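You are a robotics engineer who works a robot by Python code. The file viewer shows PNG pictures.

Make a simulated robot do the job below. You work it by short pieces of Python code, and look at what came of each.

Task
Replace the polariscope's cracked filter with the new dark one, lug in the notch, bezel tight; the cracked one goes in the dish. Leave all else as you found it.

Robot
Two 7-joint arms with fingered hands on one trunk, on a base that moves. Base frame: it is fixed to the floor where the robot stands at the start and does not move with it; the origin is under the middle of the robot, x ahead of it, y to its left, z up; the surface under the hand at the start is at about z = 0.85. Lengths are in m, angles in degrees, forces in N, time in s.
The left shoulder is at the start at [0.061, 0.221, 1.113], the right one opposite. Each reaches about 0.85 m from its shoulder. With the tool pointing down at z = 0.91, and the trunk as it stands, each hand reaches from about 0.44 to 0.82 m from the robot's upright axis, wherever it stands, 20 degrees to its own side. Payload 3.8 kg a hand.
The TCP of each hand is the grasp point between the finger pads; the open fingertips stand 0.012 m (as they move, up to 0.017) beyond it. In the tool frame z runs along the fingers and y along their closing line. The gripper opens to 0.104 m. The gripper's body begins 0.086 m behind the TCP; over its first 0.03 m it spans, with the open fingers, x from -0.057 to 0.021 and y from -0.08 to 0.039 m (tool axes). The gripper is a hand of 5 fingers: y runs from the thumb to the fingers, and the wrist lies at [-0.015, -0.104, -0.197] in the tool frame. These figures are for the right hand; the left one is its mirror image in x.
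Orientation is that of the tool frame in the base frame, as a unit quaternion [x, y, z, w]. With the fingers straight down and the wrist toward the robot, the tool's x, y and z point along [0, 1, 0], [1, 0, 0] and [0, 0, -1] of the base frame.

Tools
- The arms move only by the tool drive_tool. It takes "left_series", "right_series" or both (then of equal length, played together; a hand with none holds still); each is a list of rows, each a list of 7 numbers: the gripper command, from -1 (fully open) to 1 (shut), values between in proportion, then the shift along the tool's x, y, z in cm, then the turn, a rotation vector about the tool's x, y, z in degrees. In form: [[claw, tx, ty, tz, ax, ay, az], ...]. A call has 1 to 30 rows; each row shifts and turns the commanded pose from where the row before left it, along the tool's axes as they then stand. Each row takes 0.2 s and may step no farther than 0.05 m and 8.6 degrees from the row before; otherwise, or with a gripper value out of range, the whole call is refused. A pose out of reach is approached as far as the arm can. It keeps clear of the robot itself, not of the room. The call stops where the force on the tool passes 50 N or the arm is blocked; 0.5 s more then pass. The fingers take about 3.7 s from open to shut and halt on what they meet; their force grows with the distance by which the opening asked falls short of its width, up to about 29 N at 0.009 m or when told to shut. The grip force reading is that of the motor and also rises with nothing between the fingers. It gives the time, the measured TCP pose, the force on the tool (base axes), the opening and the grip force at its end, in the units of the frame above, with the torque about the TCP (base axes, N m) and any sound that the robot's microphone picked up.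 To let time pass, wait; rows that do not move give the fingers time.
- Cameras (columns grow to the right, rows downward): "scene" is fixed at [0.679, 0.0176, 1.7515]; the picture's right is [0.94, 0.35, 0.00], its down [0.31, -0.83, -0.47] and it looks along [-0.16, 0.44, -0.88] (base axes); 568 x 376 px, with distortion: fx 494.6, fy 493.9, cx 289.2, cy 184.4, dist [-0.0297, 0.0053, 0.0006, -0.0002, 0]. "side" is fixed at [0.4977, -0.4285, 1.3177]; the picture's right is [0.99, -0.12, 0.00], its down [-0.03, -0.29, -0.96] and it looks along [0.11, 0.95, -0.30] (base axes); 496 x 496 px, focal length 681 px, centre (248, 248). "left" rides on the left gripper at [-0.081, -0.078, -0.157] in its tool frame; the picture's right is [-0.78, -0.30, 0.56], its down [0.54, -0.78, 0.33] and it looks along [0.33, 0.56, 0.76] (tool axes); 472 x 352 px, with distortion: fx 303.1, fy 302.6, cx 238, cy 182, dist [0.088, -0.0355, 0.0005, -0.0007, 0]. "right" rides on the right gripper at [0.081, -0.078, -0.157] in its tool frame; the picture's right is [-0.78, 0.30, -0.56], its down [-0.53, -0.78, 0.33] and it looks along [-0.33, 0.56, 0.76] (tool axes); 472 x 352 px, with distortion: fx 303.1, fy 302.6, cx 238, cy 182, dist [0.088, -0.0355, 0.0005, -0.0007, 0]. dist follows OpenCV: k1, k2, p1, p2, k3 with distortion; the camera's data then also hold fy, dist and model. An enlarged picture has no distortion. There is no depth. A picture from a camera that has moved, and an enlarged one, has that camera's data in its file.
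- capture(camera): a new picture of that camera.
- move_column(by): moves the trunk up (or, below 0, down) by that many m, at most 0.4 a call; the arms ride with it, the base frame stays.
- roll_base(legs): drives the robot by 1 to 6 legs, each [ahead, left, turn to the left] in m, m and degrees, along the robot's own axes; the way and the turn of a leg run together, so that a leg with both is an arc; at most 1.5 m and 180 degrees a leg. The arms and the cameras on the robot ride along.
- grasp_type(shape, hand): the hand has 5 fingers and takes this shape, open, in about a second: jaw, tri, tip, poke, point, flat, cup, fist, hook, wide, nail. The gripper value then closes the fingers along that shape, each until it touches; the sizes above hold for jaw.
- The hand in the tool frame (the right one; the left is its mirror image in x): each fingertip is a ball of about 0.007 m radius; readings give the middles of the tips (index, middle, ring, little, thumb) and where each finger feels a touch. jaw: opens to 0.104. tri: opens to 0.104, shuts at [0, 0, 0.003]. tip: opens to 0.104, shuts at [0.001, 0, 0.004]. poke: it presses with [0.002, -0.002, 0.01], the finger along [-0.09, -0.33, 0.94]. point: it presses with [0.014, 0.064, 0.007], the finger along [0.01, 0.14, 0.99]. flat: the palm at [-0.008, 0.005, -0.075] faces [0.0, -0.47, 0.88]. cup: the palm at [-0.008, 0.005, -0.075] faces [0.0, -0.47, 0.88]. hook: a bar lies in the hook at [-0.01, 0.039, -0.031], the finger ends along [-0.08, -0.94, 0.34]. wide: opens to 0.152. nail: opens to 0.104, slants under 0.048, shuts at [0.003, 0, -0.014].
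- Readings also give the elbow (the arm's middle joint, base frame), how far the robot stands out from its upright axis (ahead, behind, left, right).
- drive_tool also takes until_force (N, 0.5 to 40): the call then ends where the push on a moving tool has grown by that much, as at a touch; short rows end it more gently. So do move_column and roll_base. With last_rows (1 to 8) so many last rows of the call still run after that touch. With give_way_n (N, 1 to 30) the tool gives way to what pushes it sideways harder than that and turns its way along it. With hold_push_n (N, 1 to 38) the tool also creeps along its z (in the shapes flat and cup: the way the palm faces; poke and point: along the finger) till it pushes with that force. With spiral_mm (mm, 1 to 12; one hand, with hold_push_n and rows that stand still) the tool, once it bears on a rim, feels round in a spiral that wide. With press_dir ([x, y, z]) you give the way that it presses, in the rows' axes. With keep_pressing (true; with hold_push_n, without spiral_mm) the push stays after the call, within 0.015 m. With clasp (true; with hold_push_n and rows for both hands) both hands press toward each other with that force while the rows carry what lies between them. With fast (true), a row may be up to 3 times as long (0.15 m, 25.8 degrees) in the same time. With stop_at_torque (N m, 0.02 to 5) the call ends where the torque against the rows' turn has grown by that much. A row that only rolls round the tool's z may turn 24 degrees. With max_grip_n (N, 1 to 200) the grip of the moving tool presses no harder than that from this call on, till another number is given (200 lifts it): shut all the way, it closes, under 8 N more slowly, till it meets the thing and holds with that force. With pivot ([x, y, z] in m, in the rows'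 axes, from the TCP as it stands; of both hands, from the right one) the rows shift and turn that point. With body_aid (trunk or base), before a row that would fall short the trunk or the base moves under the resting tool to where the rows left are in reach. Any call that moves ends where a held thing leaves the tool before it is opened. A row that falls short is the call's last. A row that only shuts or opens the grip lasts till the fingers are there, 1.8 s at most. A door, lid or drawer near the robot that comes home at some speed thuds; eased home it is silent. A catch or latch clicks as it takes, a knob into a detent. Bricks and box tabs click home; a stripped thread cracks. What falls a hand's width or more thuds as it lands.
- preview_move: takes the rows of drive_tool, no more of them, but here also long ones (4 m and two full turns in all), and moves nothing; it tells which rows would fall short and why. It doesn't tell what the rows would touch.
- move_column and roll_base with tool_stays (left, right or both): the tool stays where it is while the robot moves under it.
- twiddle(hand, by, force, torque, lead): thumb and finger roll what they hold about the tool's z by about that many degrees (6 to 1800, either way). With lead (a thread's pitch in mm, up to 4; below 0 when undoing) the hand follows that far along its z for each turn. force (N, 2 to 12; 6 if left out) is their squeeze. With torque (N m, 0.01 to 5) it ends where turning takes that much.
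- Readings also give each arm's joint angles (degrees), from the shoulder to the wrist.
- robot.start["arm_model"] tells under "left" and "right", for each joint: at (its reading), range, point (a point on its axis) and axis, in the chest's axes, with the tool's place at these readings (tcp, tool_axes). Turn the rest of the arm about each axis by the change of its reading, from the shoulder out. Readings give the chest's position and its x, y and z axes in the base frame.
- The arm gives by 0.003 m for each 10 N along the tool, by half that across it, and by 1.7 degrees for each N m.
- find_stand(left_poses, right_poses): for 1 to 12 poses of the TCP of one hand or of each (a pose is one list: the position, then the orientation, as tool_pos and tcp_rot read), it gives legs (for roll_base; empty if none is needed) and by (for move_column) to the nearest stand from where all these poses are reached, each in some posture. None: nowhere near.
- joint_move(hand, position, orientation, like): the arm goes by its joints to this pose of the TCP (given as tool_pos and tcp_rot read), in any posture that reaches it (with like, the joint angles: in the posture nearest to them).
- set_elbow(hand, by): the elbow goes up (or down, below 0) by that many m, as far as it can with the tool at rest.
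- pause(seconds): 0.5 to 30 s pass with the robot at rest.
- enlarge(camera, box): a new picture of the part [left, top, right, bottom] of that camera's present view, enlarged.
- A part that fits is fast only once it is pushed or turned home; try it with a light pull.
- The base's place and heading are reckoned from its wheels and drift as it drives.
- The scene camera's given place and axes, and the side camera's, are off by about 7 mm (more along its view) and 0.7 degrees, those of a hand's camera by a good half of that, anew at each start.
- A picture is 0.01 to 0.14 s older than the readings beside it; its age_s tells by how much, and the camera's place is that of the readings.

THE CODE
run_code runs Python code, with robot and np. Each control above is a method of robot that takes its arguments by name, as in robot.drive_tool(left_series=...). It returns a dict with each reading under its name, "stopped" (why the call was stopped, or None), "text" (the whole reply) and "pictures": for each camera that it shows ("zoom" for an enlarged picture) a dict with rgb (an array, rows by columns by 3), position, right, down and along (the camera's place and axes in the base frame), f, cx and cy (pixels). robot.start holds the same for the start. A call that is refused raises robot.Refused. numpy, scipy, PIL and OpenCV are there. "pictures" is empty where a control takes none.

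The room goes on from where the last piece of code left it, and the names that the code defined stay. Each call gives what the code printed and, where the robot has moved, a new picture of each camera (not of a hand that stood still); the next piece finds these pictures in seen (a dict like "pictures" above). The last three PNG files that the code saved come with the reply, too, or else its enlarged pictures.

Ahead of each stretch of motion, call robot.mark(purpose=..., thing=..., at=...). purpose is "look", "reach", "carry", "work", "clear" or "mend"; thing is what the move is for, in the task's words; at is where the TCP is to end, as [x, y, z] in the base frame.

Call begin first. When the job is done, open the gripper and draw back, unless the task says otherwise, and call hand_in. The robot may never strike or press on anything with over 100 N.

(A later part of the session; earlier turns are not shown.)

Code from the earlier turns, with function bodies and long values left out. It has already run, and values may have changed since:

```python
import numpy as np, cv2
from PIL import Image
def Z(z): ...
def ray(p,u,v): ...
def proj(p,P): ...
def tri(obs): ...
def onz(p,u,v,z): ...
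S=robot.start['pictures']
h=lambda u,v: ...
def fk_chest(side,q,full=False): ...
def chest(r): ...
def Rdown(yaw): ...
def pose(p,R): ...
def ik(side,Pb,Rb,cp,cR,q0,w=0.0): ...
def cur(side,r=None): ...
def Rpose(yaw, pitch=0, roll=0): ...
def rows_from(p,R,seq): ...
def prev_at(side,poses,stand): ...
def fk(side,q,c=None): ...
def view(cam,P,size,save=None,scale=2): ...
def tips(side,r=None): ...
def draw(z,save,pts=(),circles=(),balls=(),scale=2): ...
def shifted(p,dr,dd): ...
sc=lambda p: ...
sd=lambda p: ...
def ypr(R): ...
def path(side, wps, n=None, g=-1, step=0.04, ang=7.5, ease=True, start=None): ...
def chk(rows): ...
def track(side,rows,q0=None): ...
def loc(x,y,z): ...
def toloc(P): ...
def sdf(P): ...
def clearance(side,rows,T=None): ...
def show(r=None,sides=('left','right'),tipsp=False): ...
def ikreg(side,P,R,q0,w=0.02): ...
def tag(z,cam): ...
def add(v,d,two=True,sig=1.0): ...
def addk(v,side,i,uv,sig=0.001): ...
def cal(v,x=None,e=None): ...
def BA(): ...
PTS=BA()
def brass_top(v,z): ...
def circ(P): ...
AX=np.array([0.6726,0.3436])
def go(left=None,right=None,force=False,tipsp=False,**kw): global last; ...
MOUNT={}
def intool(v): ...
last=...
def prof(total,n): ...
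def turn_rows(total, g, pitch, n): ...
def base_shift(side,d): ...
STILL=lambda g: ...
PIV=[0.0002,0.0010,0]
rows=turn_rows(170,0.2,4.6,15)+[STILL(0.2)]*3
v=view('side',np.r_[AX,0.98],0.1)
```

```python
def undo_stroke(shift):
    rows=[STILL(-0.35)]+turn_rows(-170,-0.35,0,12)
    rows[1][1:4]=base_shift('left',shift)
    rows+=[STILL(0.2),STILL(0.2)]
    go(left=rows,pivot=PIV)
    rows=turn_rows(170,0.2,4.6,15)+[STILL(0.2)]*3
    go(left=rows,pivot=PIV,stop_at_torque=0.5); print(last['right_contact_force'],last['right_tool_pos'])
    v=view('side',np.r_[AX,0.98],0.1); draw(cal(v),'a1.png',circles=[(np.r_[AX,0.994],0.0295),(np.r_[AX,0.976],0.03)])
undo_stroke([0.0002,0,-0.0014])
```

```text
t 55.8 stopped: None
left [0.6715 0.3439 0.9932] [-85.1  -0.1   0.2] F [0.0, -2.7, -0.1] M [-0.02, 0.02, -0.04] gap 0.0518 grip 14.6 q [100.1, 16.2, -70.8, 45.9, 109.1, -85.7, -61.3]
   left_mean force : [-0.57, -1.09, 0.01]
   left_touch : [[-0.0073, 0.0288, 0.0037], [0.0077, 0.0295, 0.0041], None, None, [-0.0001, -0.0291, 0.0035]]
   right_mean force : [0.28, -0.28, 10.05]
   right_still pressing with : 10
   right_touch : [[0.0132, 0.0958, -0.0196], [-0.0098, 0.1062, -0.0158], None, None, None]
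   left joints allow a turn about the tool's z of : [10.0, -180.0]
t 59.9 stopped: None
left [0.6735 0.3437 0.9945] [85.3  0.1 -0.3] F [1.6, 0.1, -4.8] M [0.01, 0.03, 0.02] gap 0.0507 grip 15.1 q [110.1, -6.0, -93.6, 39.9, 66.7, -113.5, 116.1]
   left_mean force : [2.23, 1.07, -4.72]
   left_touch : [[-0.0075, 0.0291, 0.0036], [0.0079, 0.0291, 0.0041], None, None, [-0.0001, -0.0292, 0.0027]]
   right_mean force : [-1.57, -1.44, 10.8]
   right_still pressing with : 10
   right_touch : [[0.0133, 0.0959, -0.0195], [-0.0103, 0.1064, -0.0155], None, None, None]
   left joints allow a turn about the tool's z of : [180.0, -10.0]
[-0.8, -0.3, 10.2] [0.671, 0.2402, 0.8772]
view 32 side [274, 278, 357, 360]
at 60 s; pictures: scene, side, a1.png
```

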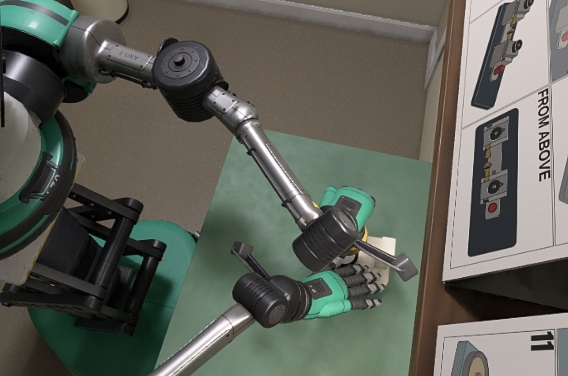

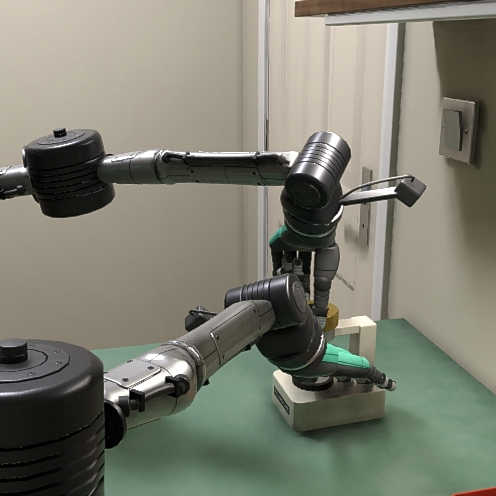

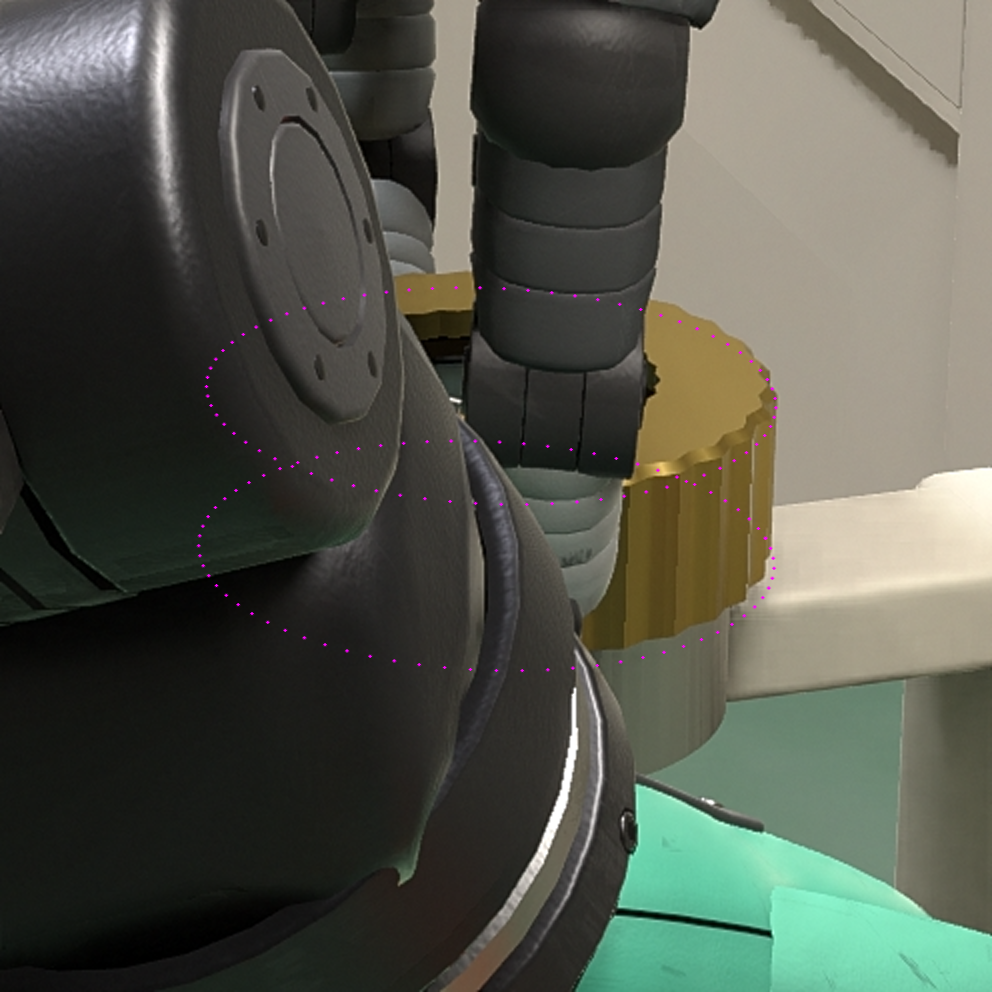

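```python
def undo_stroke(shift,lead=4.0):
    rows=[STILL(-0.35)]+turn_rows(-170,-0.35,0,12)
    rows[1][1:4]=base_shift('left',shift)
    rows+=[STILL(0.2),STILL(0.2)]
    go(left=rows,pivot=PIV)
    rows=turn_rows(170,0.2,lead,15)+[STILL(0.2)]*3
    go(left=rows,pivot=PIV,stop_at_torque=0.5); print(last['right_contact_force'],last['right_tool_pos'])
    v=view('side',np.r_[AX,0.98],0.1); draw(cal(v),'a1.png',circles=[(np.r_[AX,0.994],0.0295),(np.r_[AX,0.976],0.03)])
undo_stroke([0.0001,0,-0.0015])
```

```text
t 66.0 stopped: None
left [0.673  0.3435 0.9943] [-84.8  -0.2   0.2] F [0.9, -3.0, 0.8] M [0.0, -0.03, 0.02] gap 0.0513 grip 15.1 q [100.8, 16.1, -72.4, 45.3, 110.4, -85.3, -61.7]
   left_mean force : [0.19, -1.59, -0.22]
   left_touch : [[-0.0072, 0.0294, 0.0038], [0.008, 0.029, 0.0034], None, None, [0.0001, -0.0287, 0.0023]]
   right_mean force : [-0.57, -0.43, 10.03]
   right_still pressing with : 10
   right_touch : [[0.0133, 0.096, -0.0197], [-0.0098, 0.1058, -0.0152], None, None, None]
   left joints allow a turn about the tool's z of : [10.0, -180.0]
t 70.2 stopped: None
left [0.6715 0.343  0.9946] [85.4 -0.1 -0.1] F [0.3, 2.1, -2.0] M [-0.01, 0.01, -0.01] gap 0.0509 grip 15.2 q [110.3, -6.1, -93.7, 39.8, 67.0, -113.7, 116.1]
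   left_mean force : [0.87, 2.67, -2.05]
   left_touch : [[-0.0081, 0.029, 0.0037], [0.0075, 0.0289, 0.004], None, None, [0.0, -0.0285, 0.0024]]
   right_mean force : [-1.03, -1.36, 10.1]
   right_still pressing with : 10
   right_touch : [[0.0129, 0.0955, -0.0192], [-0.0101, 0.1065, -0.0145], None, None, None]
   left joints allow a turn about the tool's z of : [180.0, -10.0]
[-1.7, -1.0, 10.7] [0.6709, 0.2401, 0.8773]
view 33 side [274, 278, 357, 360]
at 70 s; pictures: scene, side, a1.png
```

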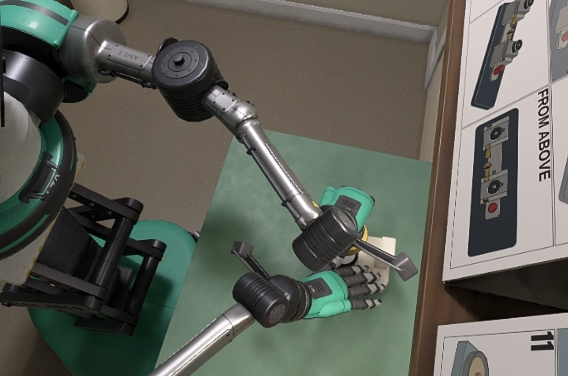

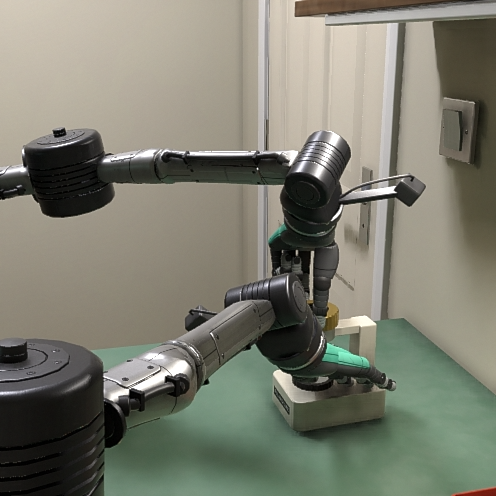

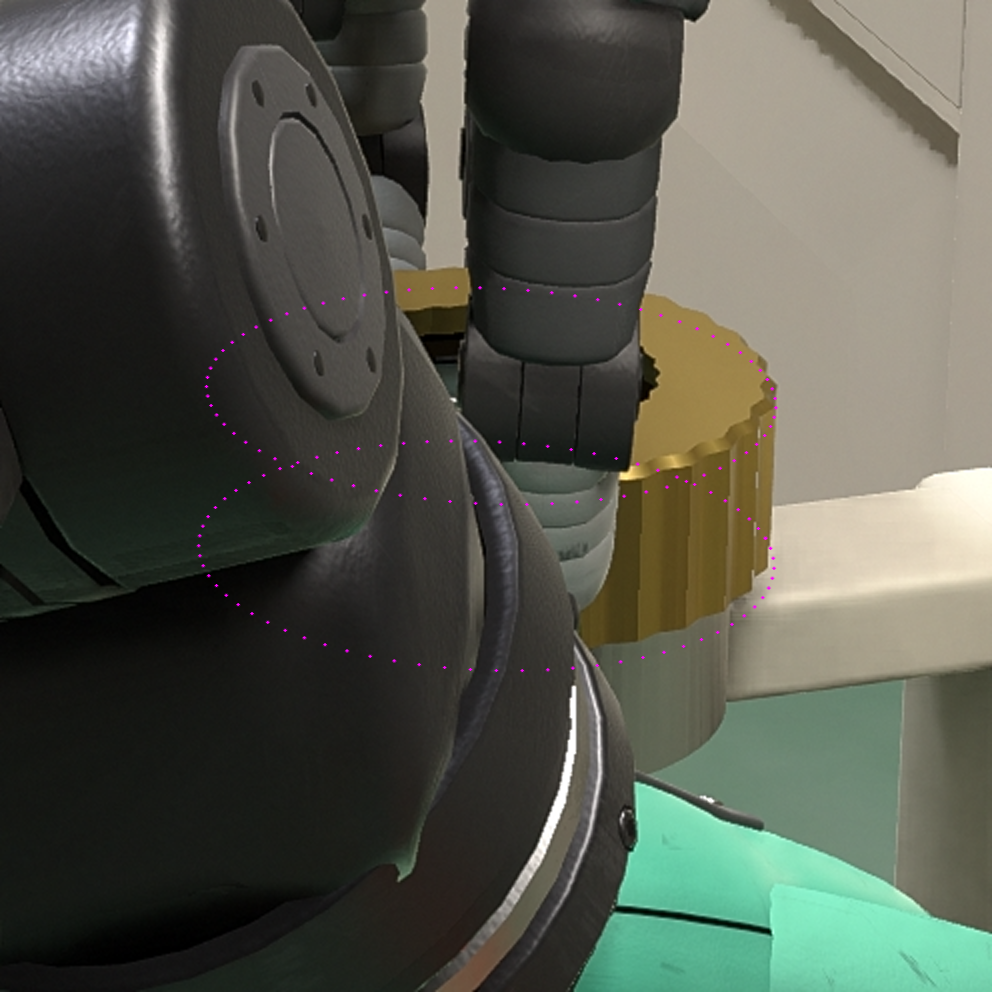

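```python
undo_stroke([0.0,0.0001,-0.0011],4.4)
```

```text
t 75.5 stopped: None
left [0.6729 0.3439 0.9947] [-84.6   0.1   0.1] F [0.4, -1.4, -0.1] M [0.02, 0.01, 0.05] gap 0.0519 grip 15.0 q [101.1, 16.6, -72.7, 46.0, 110.8, -85.0, -61.1]
   left_mean force : [-0.1, -1.6, -0.1]
   left_touch : [[-0.0072, 0.0289, 0.0039], [0.0064, 0.0303, 0.004], None, None, [0.0, -0.029, 0.0031]]
   right_mean force : [0.46, 0.57, 11.13]
   right_still pressing with : 10
   right_touch : [[0.0122, 0.0952, -0.0183], [-0.0099, 0.1051, -0.0138], None, None, None]
   left joints allow a turn about the tool's z of : [10.0, -180.0]
t 79.5 stopped: None
left [0.6716 0.3424 0.997 ] [85.5 -0.1 -0.3] F [-0.3, 3.3, -1.7] M [-0.05, 0.02, 0.02] gap 0.0511 grip 14.9 q [110.7, -6.0, -94.5, 39.9, 68.0, -113.4, 116.5]
   left_mean force : [0.54, 2.84, -2.56]
   left_touch : [[-0.0081, 0.0286, 0.0042], [0.0068, 0.0293, 0.0048], None, None, [-0.0002, -0.0299, 0.0031]]
   right_mean force : [-0.01, 0.19, 10.78]
   right_still pressing with : 10
   right_touch : [[0.0119, 0.0945, -0.0192], [-0.0094, 0.106, -0.0145], None, None, None]
   left joints allow a turn about the tool's z of : [180.0, -10.0]
[-0.6, -0.3, 11.7] [0.6718, 0.2424, 0.8776]
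view 34 side [274, 278, 357, 360]
at 80 s; pictures: scene, right, side, a1.png
```

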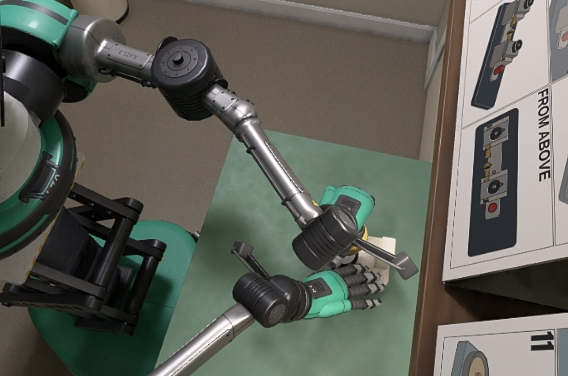

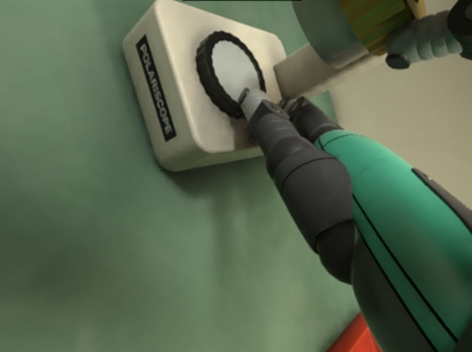

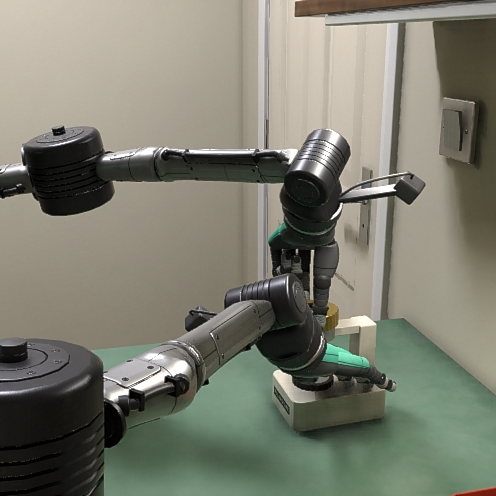

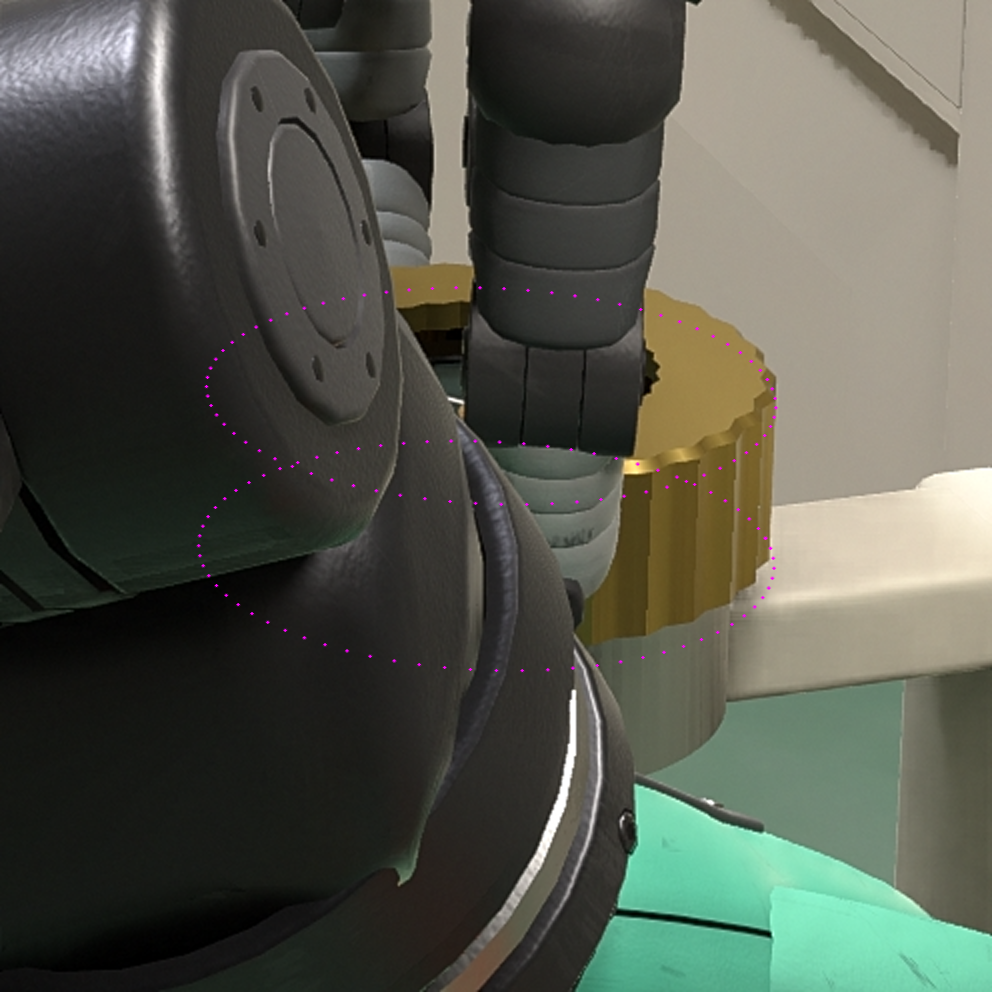

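```python
undo_stroke([0.0,0.0002,-0.0024],4.4)
```

```text
t 84.8 stopped: None
left [0.6733 0.3418 0.9934] [-84.7   0.1   0.5] F [0.7, -2.8, -0.4] M [-0.05, -0.03, 0.01] gap 0.0511 grip 14.9 q [101.0, 16.6, -73.0, 46.0, 111.1, -84.6, -61.6]
   left_mean force : [1.01, -2.38, -0.06]
   left_touch : [[-0.0075, 0.0278, 0.0042], [0.0076, 0.028, 0.0039], None, None, [-0.0003, -0.0301, 0.003]]
   right_mean force : [-1.23, -0.31, 9.9]
   right_still pressing with : 10
   right_touch : [[0.0132, 0.0971, -0.0192], [-0.0096, 0.1067, -0.0148], None, None, None]
   left joints allow a turn about the tool's z of : [10.0, -180.0]
t 89.0 stopped: None
left [0.6722 0.3422 0.9965] [85.4  0.1 -0.5] F [0.3, 2.0, -0.7] M [0.06, -0.02, 0.0] gap 0.0507 grip 15.2 q [111.8, -5.9, -96.9, 40.4, 70.5, -112.5, 116.9]
   left_mean force : [-0.11, 2.53, -0.57]
   left_touch : [[-0.0084, 0.0274, 0.0039], [0.0066, 0.0279, 0.0041], None, None, [0.0005, -0.0296, 0.004]]
   right_mean force : [-0.18, -1.01, 10.44]
   right_still pressing with : 10
   right_touch : [[0.0138, 0.0965, -0.0197], [-0.0098, 0.1062, -0.0144], None, None, None]
   left joints allow a turn about the tool's z of : [180.0, -10.0]
[0.2, 0.0, 10.2] [0.6711, 0.2423, 0.8769]
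view 35 side [274, 278, 357, 360]
at 89 s; pictures: scene, right, side, a1.png
```

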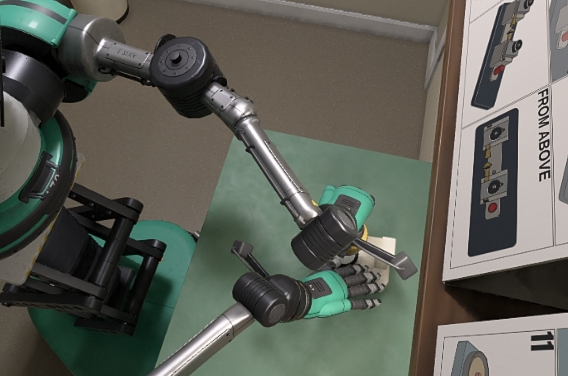

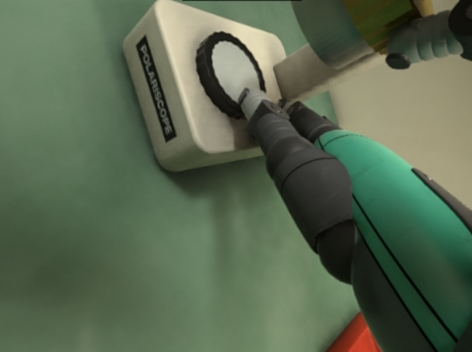

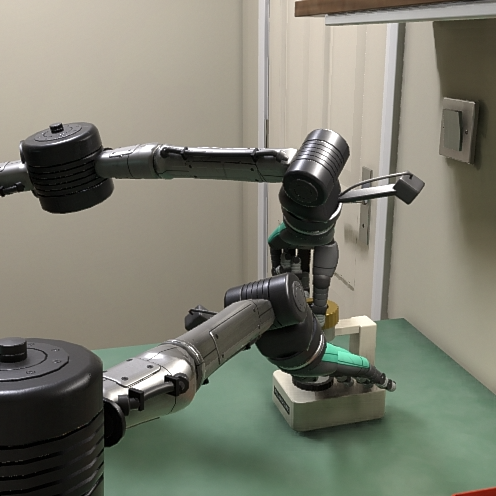

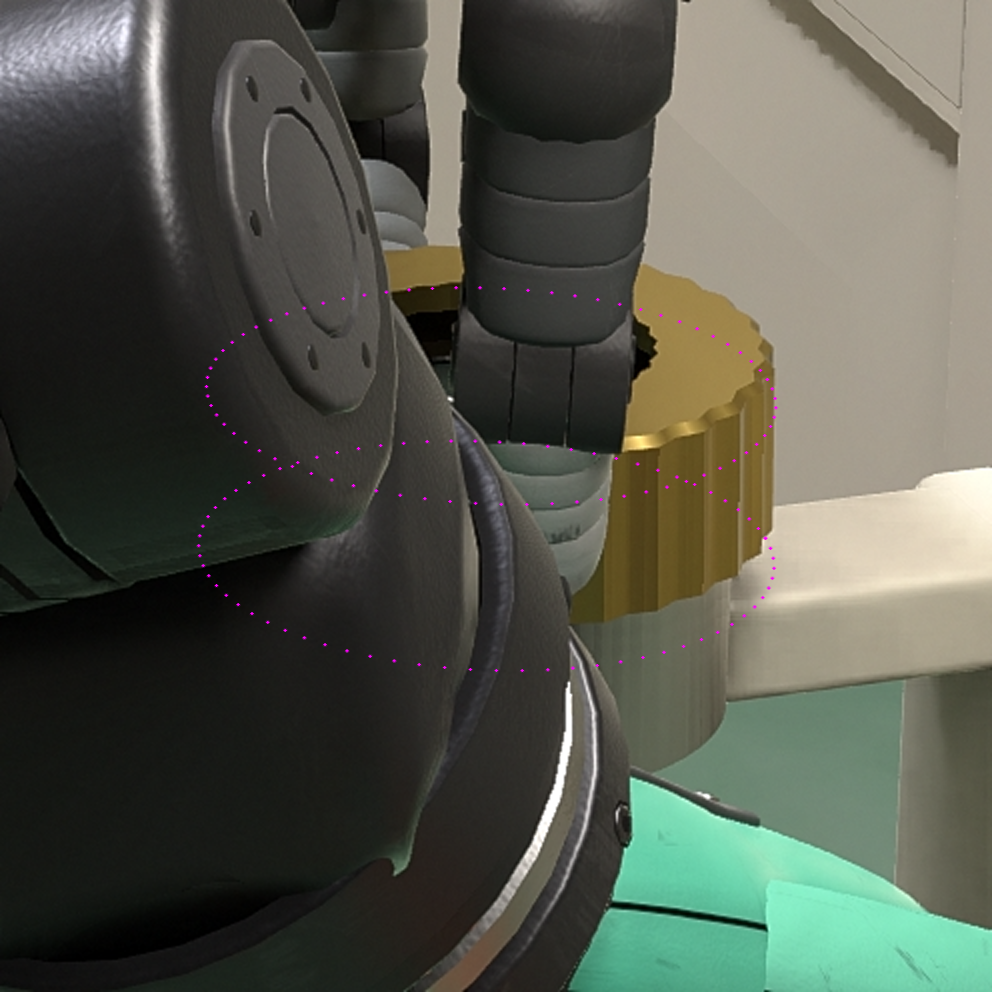

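```python
vb_free=view('left',np.r_[AX,0.985],0.13)
robot.mark(purpose='carry',thing="bezel, lifted off and held aside",at=[0.55,0.52,1.04])
rows=[[0.2,*base_shift('left',d),0,0,0] for d in ([0,0.0005,0.001],[0,0.0001,0.003],[0,0,0.004],[0,0,0.005],[0,0,0.005],[0,0,0.005])]
go(left=rows,until_force=4,tipsp=True)
v=view('side',np.r_[AX,0.99],0.1,'a1.png')
vb_up=view('left',np.r_[AX,1.0],0.13,'a0.png')
v=view('right',np.r_[AX,0.97],0.13,'a2.png')
def camat(side,p,R):
    q=dict(S[side]); q['position']=p+R@MOUNT[side][0]; q['right'],q['down'],q['along']=(R@MOUNT[side][1]).T; return q
for y in (0,-10,-20,-30,-40):
    q=camat('left',np.array([0.56,0.51,1.04]),Rdown(y)); print(y,q['position'],proj(q,np.r_[AX,0.985]))
```

```text
view 36 left [148, 141, 346, 339]
t 91.2 stopped: None
left [0.6736 0.3427 1.0194] [85.2  0.  -0.5] F [0.2, 0.4, -1.9] M [0.05, 0.02, 0.0] gap 0.0499 grip 14.9 q [113.6, -7.1, -95.9, 37.6, 70.3, -113.8, 114.2]
  tips [[-0.0078, 0.0336, 0.0047], [0.0088, 0.0309, 0.0039], [0.025, -0.0046, -0.0665], [0.0368, -0.0049, -0.0703], [0.0004, -0.0362, 0.0032]]
   left_touch : [[-0.0082, 0.0282, 0.0041], [0.0069, 0.0257, 0.004], None, None, [-0.0005, -0.031, 0.0028]]
   right_still pressing with : 10
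   right_touch : [[0.013, 0.0958, -0.0192], [-0.0094, 0.1051, -0.0151], None, None, None]
   left joints allow a turn about the tool's z of : [180.0, 0.0]
view 37 side [274, 270, 357, 353]
view 38 left [157, 146, 349, 338]
view 39 right [202, 0, 472, 133]
0 [0.482 0.429 1.197] [[406.296   19.9636]]
-10 [0.4691 0.4438 1.197 ] [[360.6586  23.8099]]
-20 [0.459  0.4606 1.197 ] [[320.623   32.7686]]
-30 [0.452  0.4789 1.197 ] [[285.5812  45.4873]]
-40 [0.4482 0.4981 1.197 ] [[254.8934  61.0608]]
at 91 s; pictures: scene, left, side, a1.png, a0.png, a2.png
```

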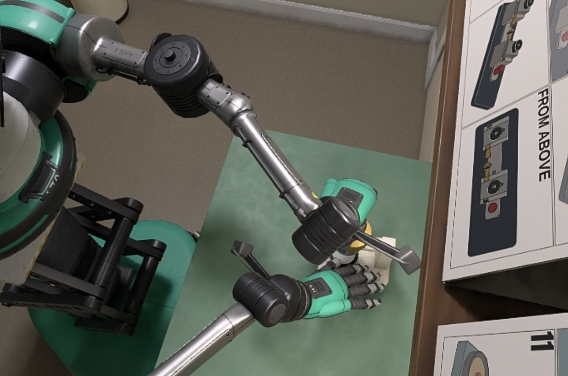

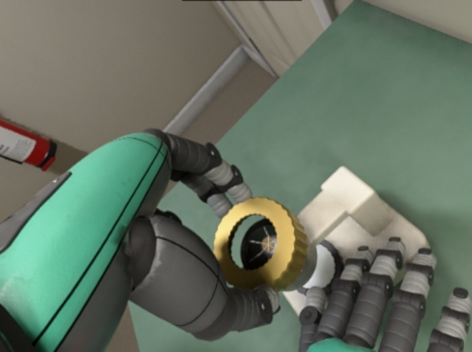

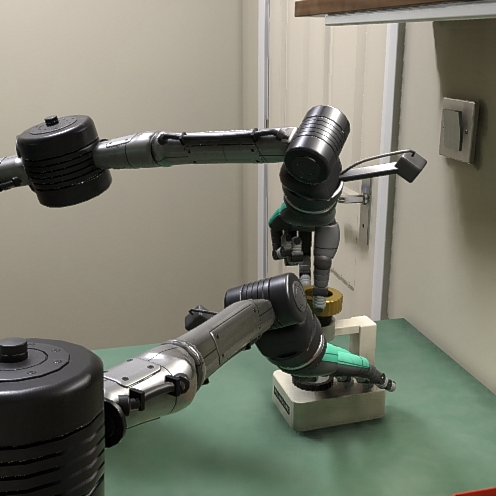

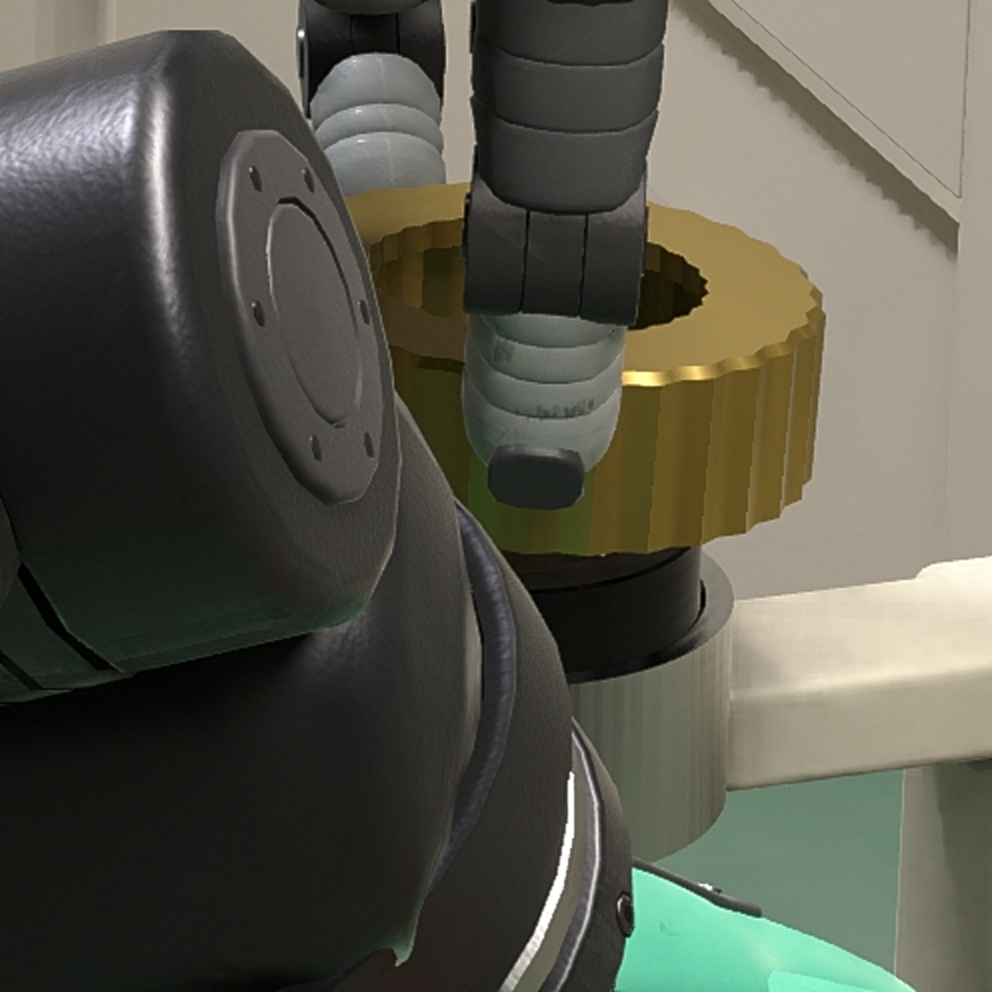

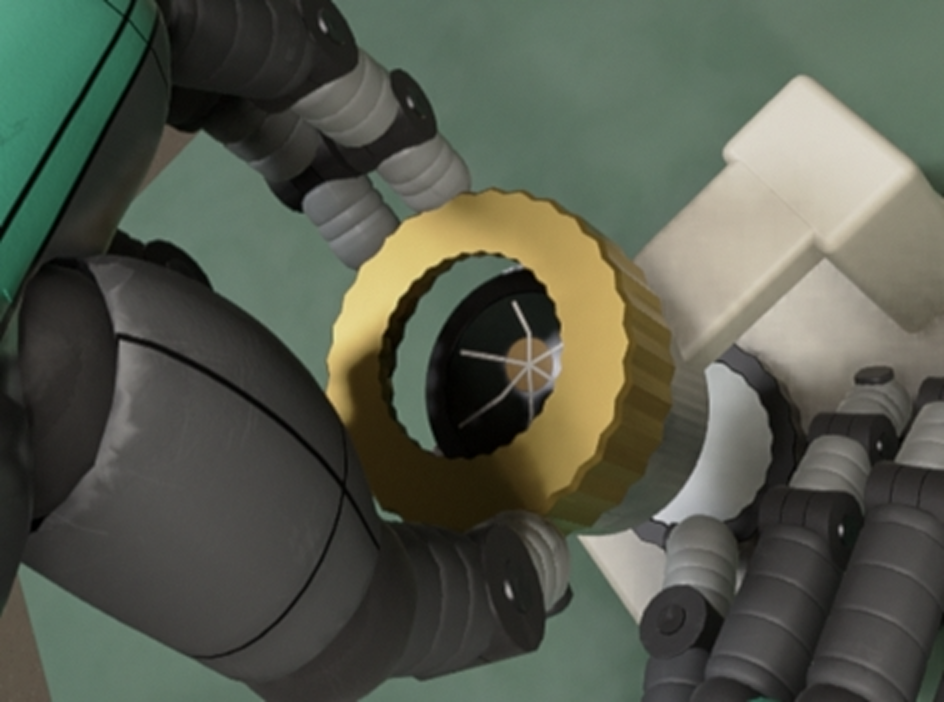

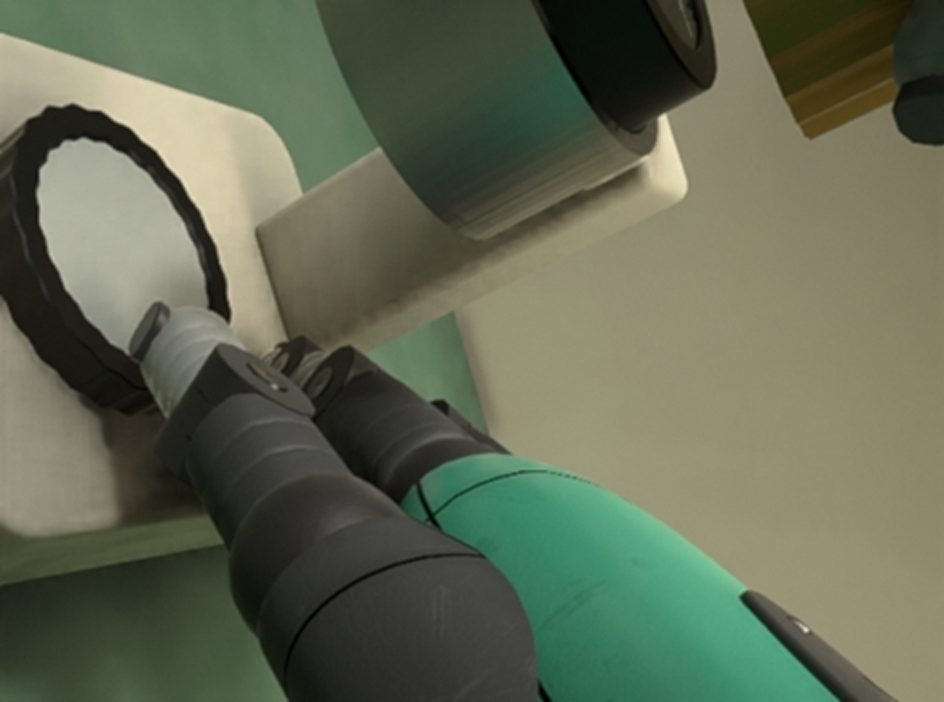

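```python
def bezel_pose(v,save=None,thr=150,x0=None):
    # fit the top face (inner edge r=0.018) of the held bezel in the tool frame
    q=intool(v); hsv=cv2.cvtColor(v['rgb'],cv2.COLOR_RGB2HSV)
    m=((hsv[...,0]>12)&(hsv[...,0]<34)&(hsv[...,1]>85)).astype(np.uint8)
    return m
last=robot.pause(seconds=1.0); show(tipsp=True)
v=view('side',np.r_[AX,0.99],0.1,'a1.png')
vb_up2=Z(robot.enlarge(camera='left',box=[157,146,349,338])); vb_up2['cam']='left'
Image.fromarray(np.hstack([vb_up['rgb'],vb_up2['rgb'],cv2.absdiff(vb_up['rgb'],vb_up2['rgb'])*3])).save('a0.png')
```

```text
t 92.2 stopped: None
left [0.6735 0.3426 1.0194] [85.2  0.  -0.5] F [-0.5, -0.2, -1.3] M [0.03, 0.0, 0.0] gap 0.05 grip 14.8 q [113.6, -7.1, -95.9, 37.6, 70.3, -113.8, 114.2]
  tips [[-0.0078, 0.0336, 0.0047], [0.0088, 0.0309, 0.0039], [0.0248, -0.004, -0.0659], [0.0372, -0.0046, -0.0705], [0.0004, -0.0362, 0.0032]]
right [0.6711 0.2418 0.8767] [ 52.2   0.4 -11.1] F [-0.2, -0.9, 9.7] M [0.8, -0.64, -0.07] gap 0.0961 grip 0.0 q [101.3, 35.3, -97.6, 91.4, -110.1, 48.7, -163.9]
  tips [[0.0111, 0.0964, -0.0249], [-0.0101, 0.1061, -0.0195], [-0.0326, 0.098, -0.0242], [-0.0531, 0.0723, -0.0325], [0.0408, 0.0568, -0.0467]]
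   left_mean force : [-0.19, 0.04, -1.27]
   left_touch : [[-0.0083, 0.0274, 0.0042], [0.0073, 0.0275, 0.0037], None, None, [-0.0003, -0.031, 0.003]]
   right_mean force : [0.21, 0.05, 10.12]
   right_still pressing with : 10
   right_touch : [[0.0131, 0.0955, -0.0194], [-0.0103, 0.1055, -0.0147], None, None, None]
view 40 side [274, 270, 357, 353]
at 92 s; pictures: scene, right, side, a1.png, a0.png
```

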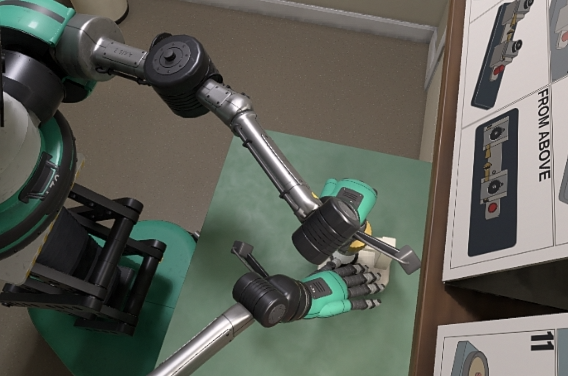

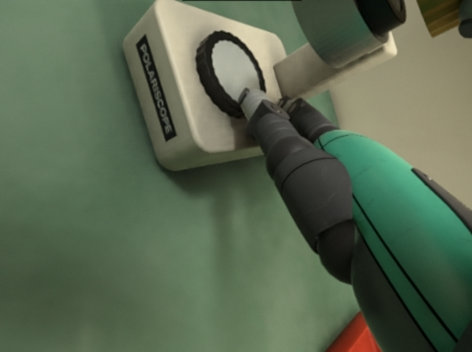

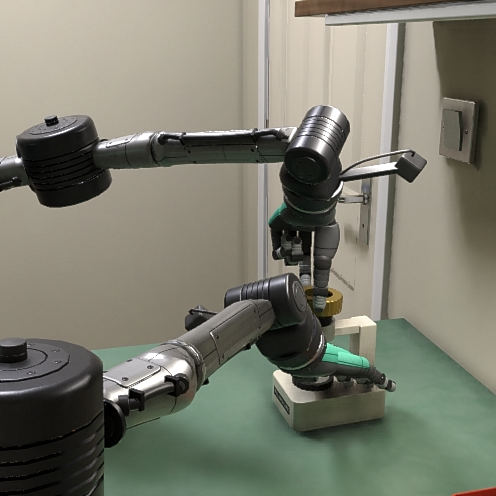

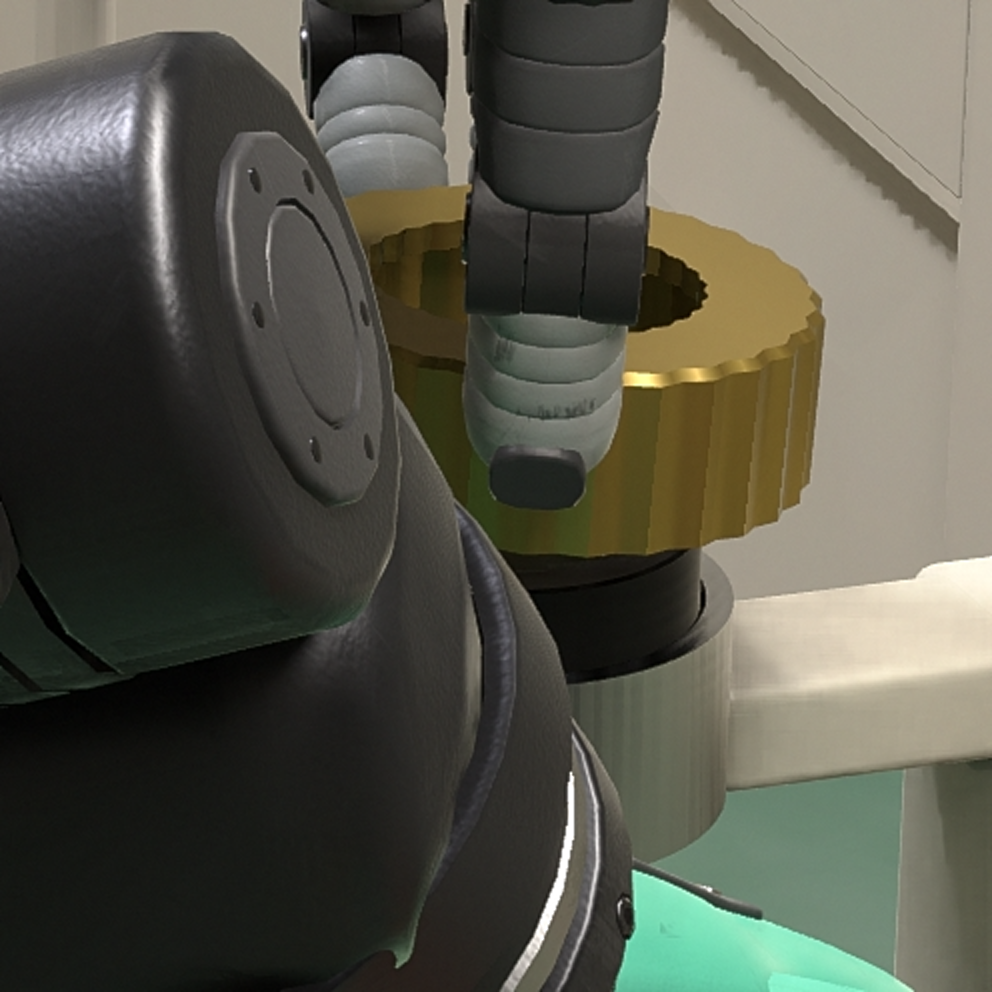

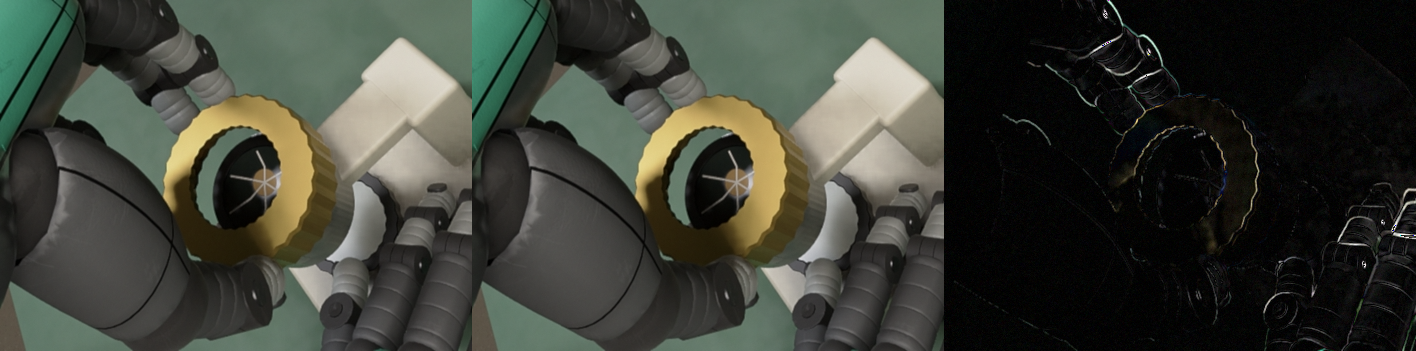

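```python
n=20
PARK=np.array([0.56,0.51,1.015])
rl=path('left',[([0.655,0.385,1.026],(58,0,0)),(PARK,(-25,0,0))],n=n,g=0.2)
pr=cur('right')[0]
rr=path('right',[(pr+[0,-0.006,0.022],(51,-1,-10)),(pr+[0,-0.028,0.06],(47,0,-7)),([0.655,0.235,1.02],(28,0,0))],n=n,step=0.02)
print(chk(rl),chk(rr)); print(clearance('right',rr))
robot.mark(purpose='carry',thing="bezel, held aside (the right hand reaches for the cracked filter)",at=[float(x) for x in PARK])
go(left=rl,right=rr,tipsp=True)
def lview():
    v=Z(robot.enlarge(camera='left',box=[157,146,349,338])); v['cam']='left'; return v
vb3=lview()
Image.fromarray(np.hstack([vb_up2['rgb'],vb3['rgb'],cv2.absdiff(vb3['rgb'],vb_up2['rgb'])])).save('a0.png')
vcs=view('scene',np.r_[AX,0.985],0.07,'a1.png')
vls=view('left',np.r_[AX,0.985],0.07,'a2.png')
```

```text
(20, np.float64(1.25), np.float64(6.74)) (20, np.float64(0.94), np.float64(2.08))
[[ 20.  17.  13.  10.   5.   6.  12.  17.  19.  20.  21.  24.  28.  34.  40.  46.  52.  58.  63.  65.]
 [  8.  13.  18.  23.  29.  38.  47.  56.  65.  73.  82.  90.  98. 106. 114. 121. 128. 134. 139. 143.]
 [ 11.  11.  12.  14.  18.  23.  29.  34.  37.  38.  40.  44.  48.  53.  59.  64.  69.  73.  77.  81.]
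 [ 33.  28.  24.  20.  20.  23.  29.  34.  37.  40.  42.  46.  50.  55.  60.  66.  70.  75.  79.  82.]
 [  2.   7.  12.  19.  26.  34.  43.  53.  62.  71.  80.  89.  97. 106. 113. 121. 128. 134. 139. 143.]]
t 97.5 stopped: None
left [0.558  0.5088 1.0164] [-24.5  -0.3   0. ] F [0.3, 0.5, -1.8] M [-0.01, 0.02, 0.02] gap 0.0501 grip 15.1 q [114.5, 68.1, -89.9, 108.2, 93.0, -64.7, 10.2]
  tips [[-0.0091, 0.0317, 0.0039], [0.0088, 0.0309, 0.0039], [0.0248, -0.004, -0.0659], [0.0372, -0.0046, -0.0705], [0.0004, -0.0362, 0.0032]]
right [0.6554 0.2367 1.0139] [28.  -2.2 -0.8] F [-0.7, 0.0, 0.5] M [-0.07, 0.01, -0.04] gap 0.0961 grip 0.0 q [114.2, 34.3, -91.5, 90.9, -100.3, 68.6, -141.2]
  tips [[0.0111, 0.0964, -0.0249], [-0.0101, 0.1061, -0.0195], [-0.0326, 0.098, -0.0242], [-0.0531, 0.0723, -0.0325], [0.0408, 0.0568, -0.0467]]
   left_touch : [[-0.0076, 0.0278, 0.0037], [0.0073, 0.0263, 0.0045], None, None, [-0.0003, -0.0314, 0.0026]]
   left joints allow a turn about the tool's z of : [140.0, -180.0]
   right joints allow a turn about the tool's z of : [120.0, -20.0]
view 41 scene [322, 207, 385, 270]
view 42 left [251, 0, 329, 57]
at 98 s; pictures: scene, right, left, side, a0.png, a1.png, a2.png
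```

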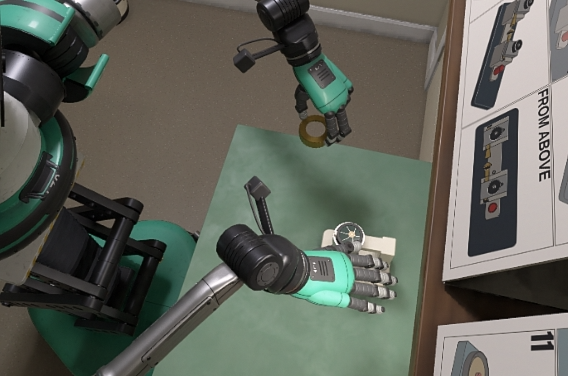

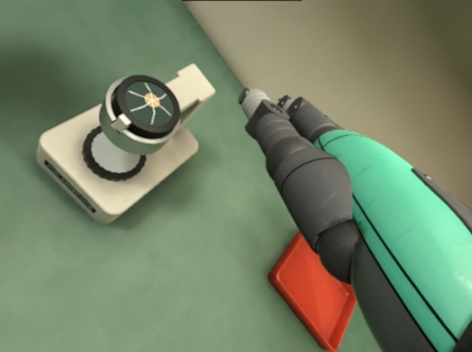

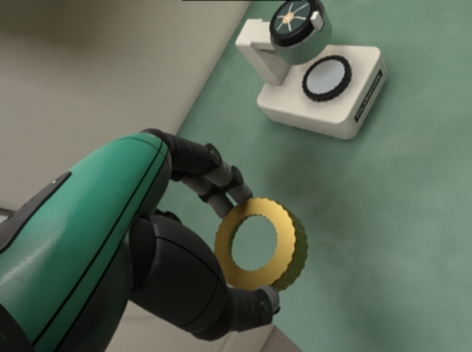

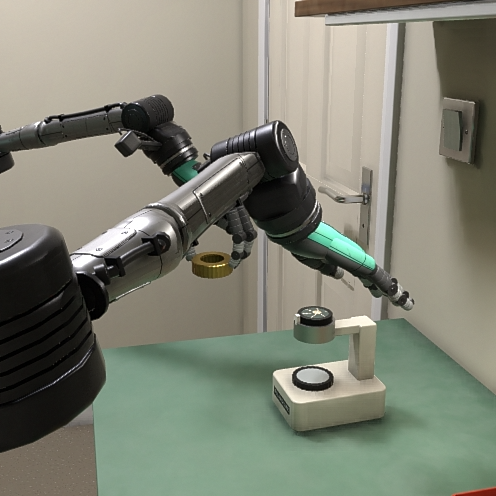

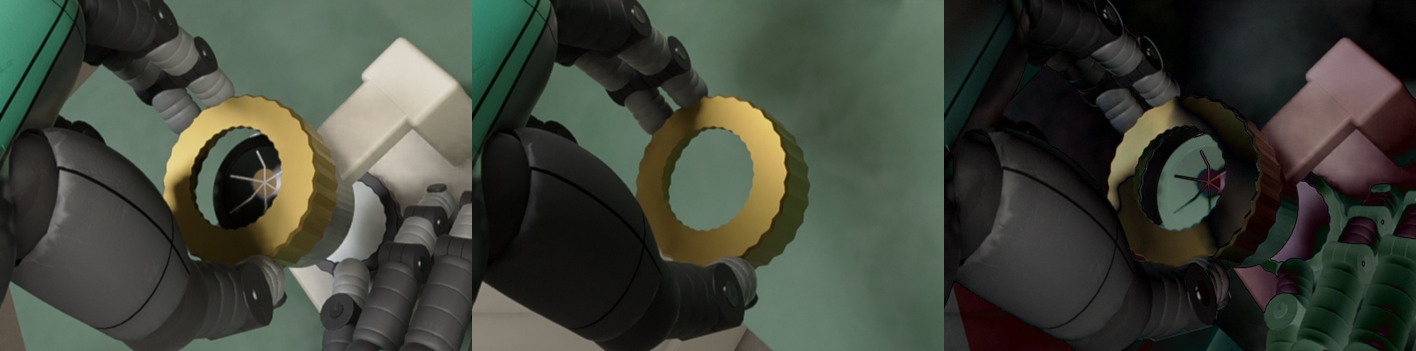

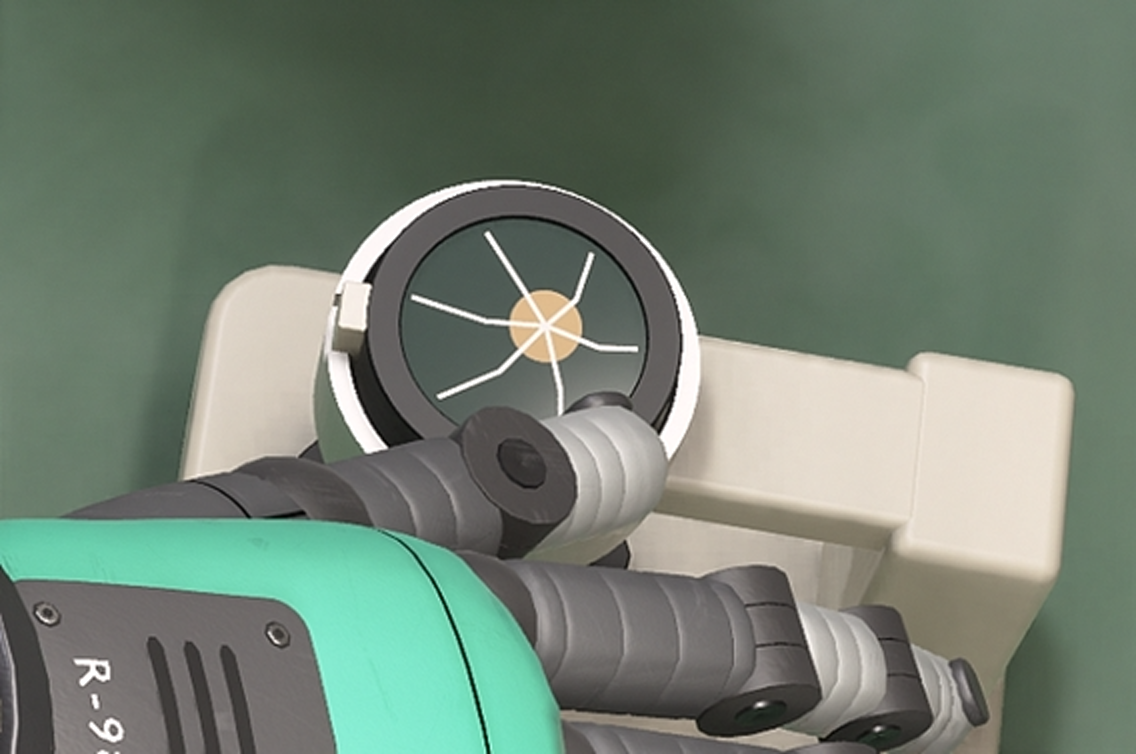

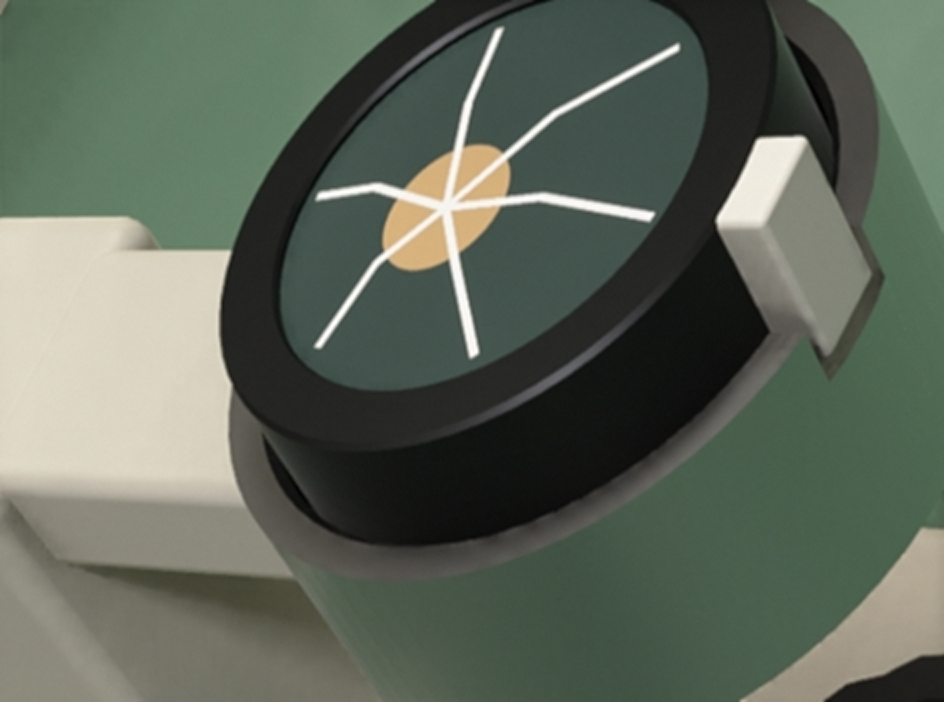

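```python
vss=view('side',np.r_[AX,0.98],0.07,'a0.png')
vrs=view('right',np.r_[AX,0.982],0.066,'a1.png')
vsb=view('side',cur('left')[0],0.1); draw(cal(vsb),'a2.png',circles=[(cur('left')[0]+[-0.002,-0.002,0.002],0.0295)])
```

```text
view 43 side [274, 278, 357, 360]
view 44 right [100, 60, 191, 152]
view 45 side [173, 213, 256, 296]
at 98 s; pictures: a0.png, a1.png, a2.png
```

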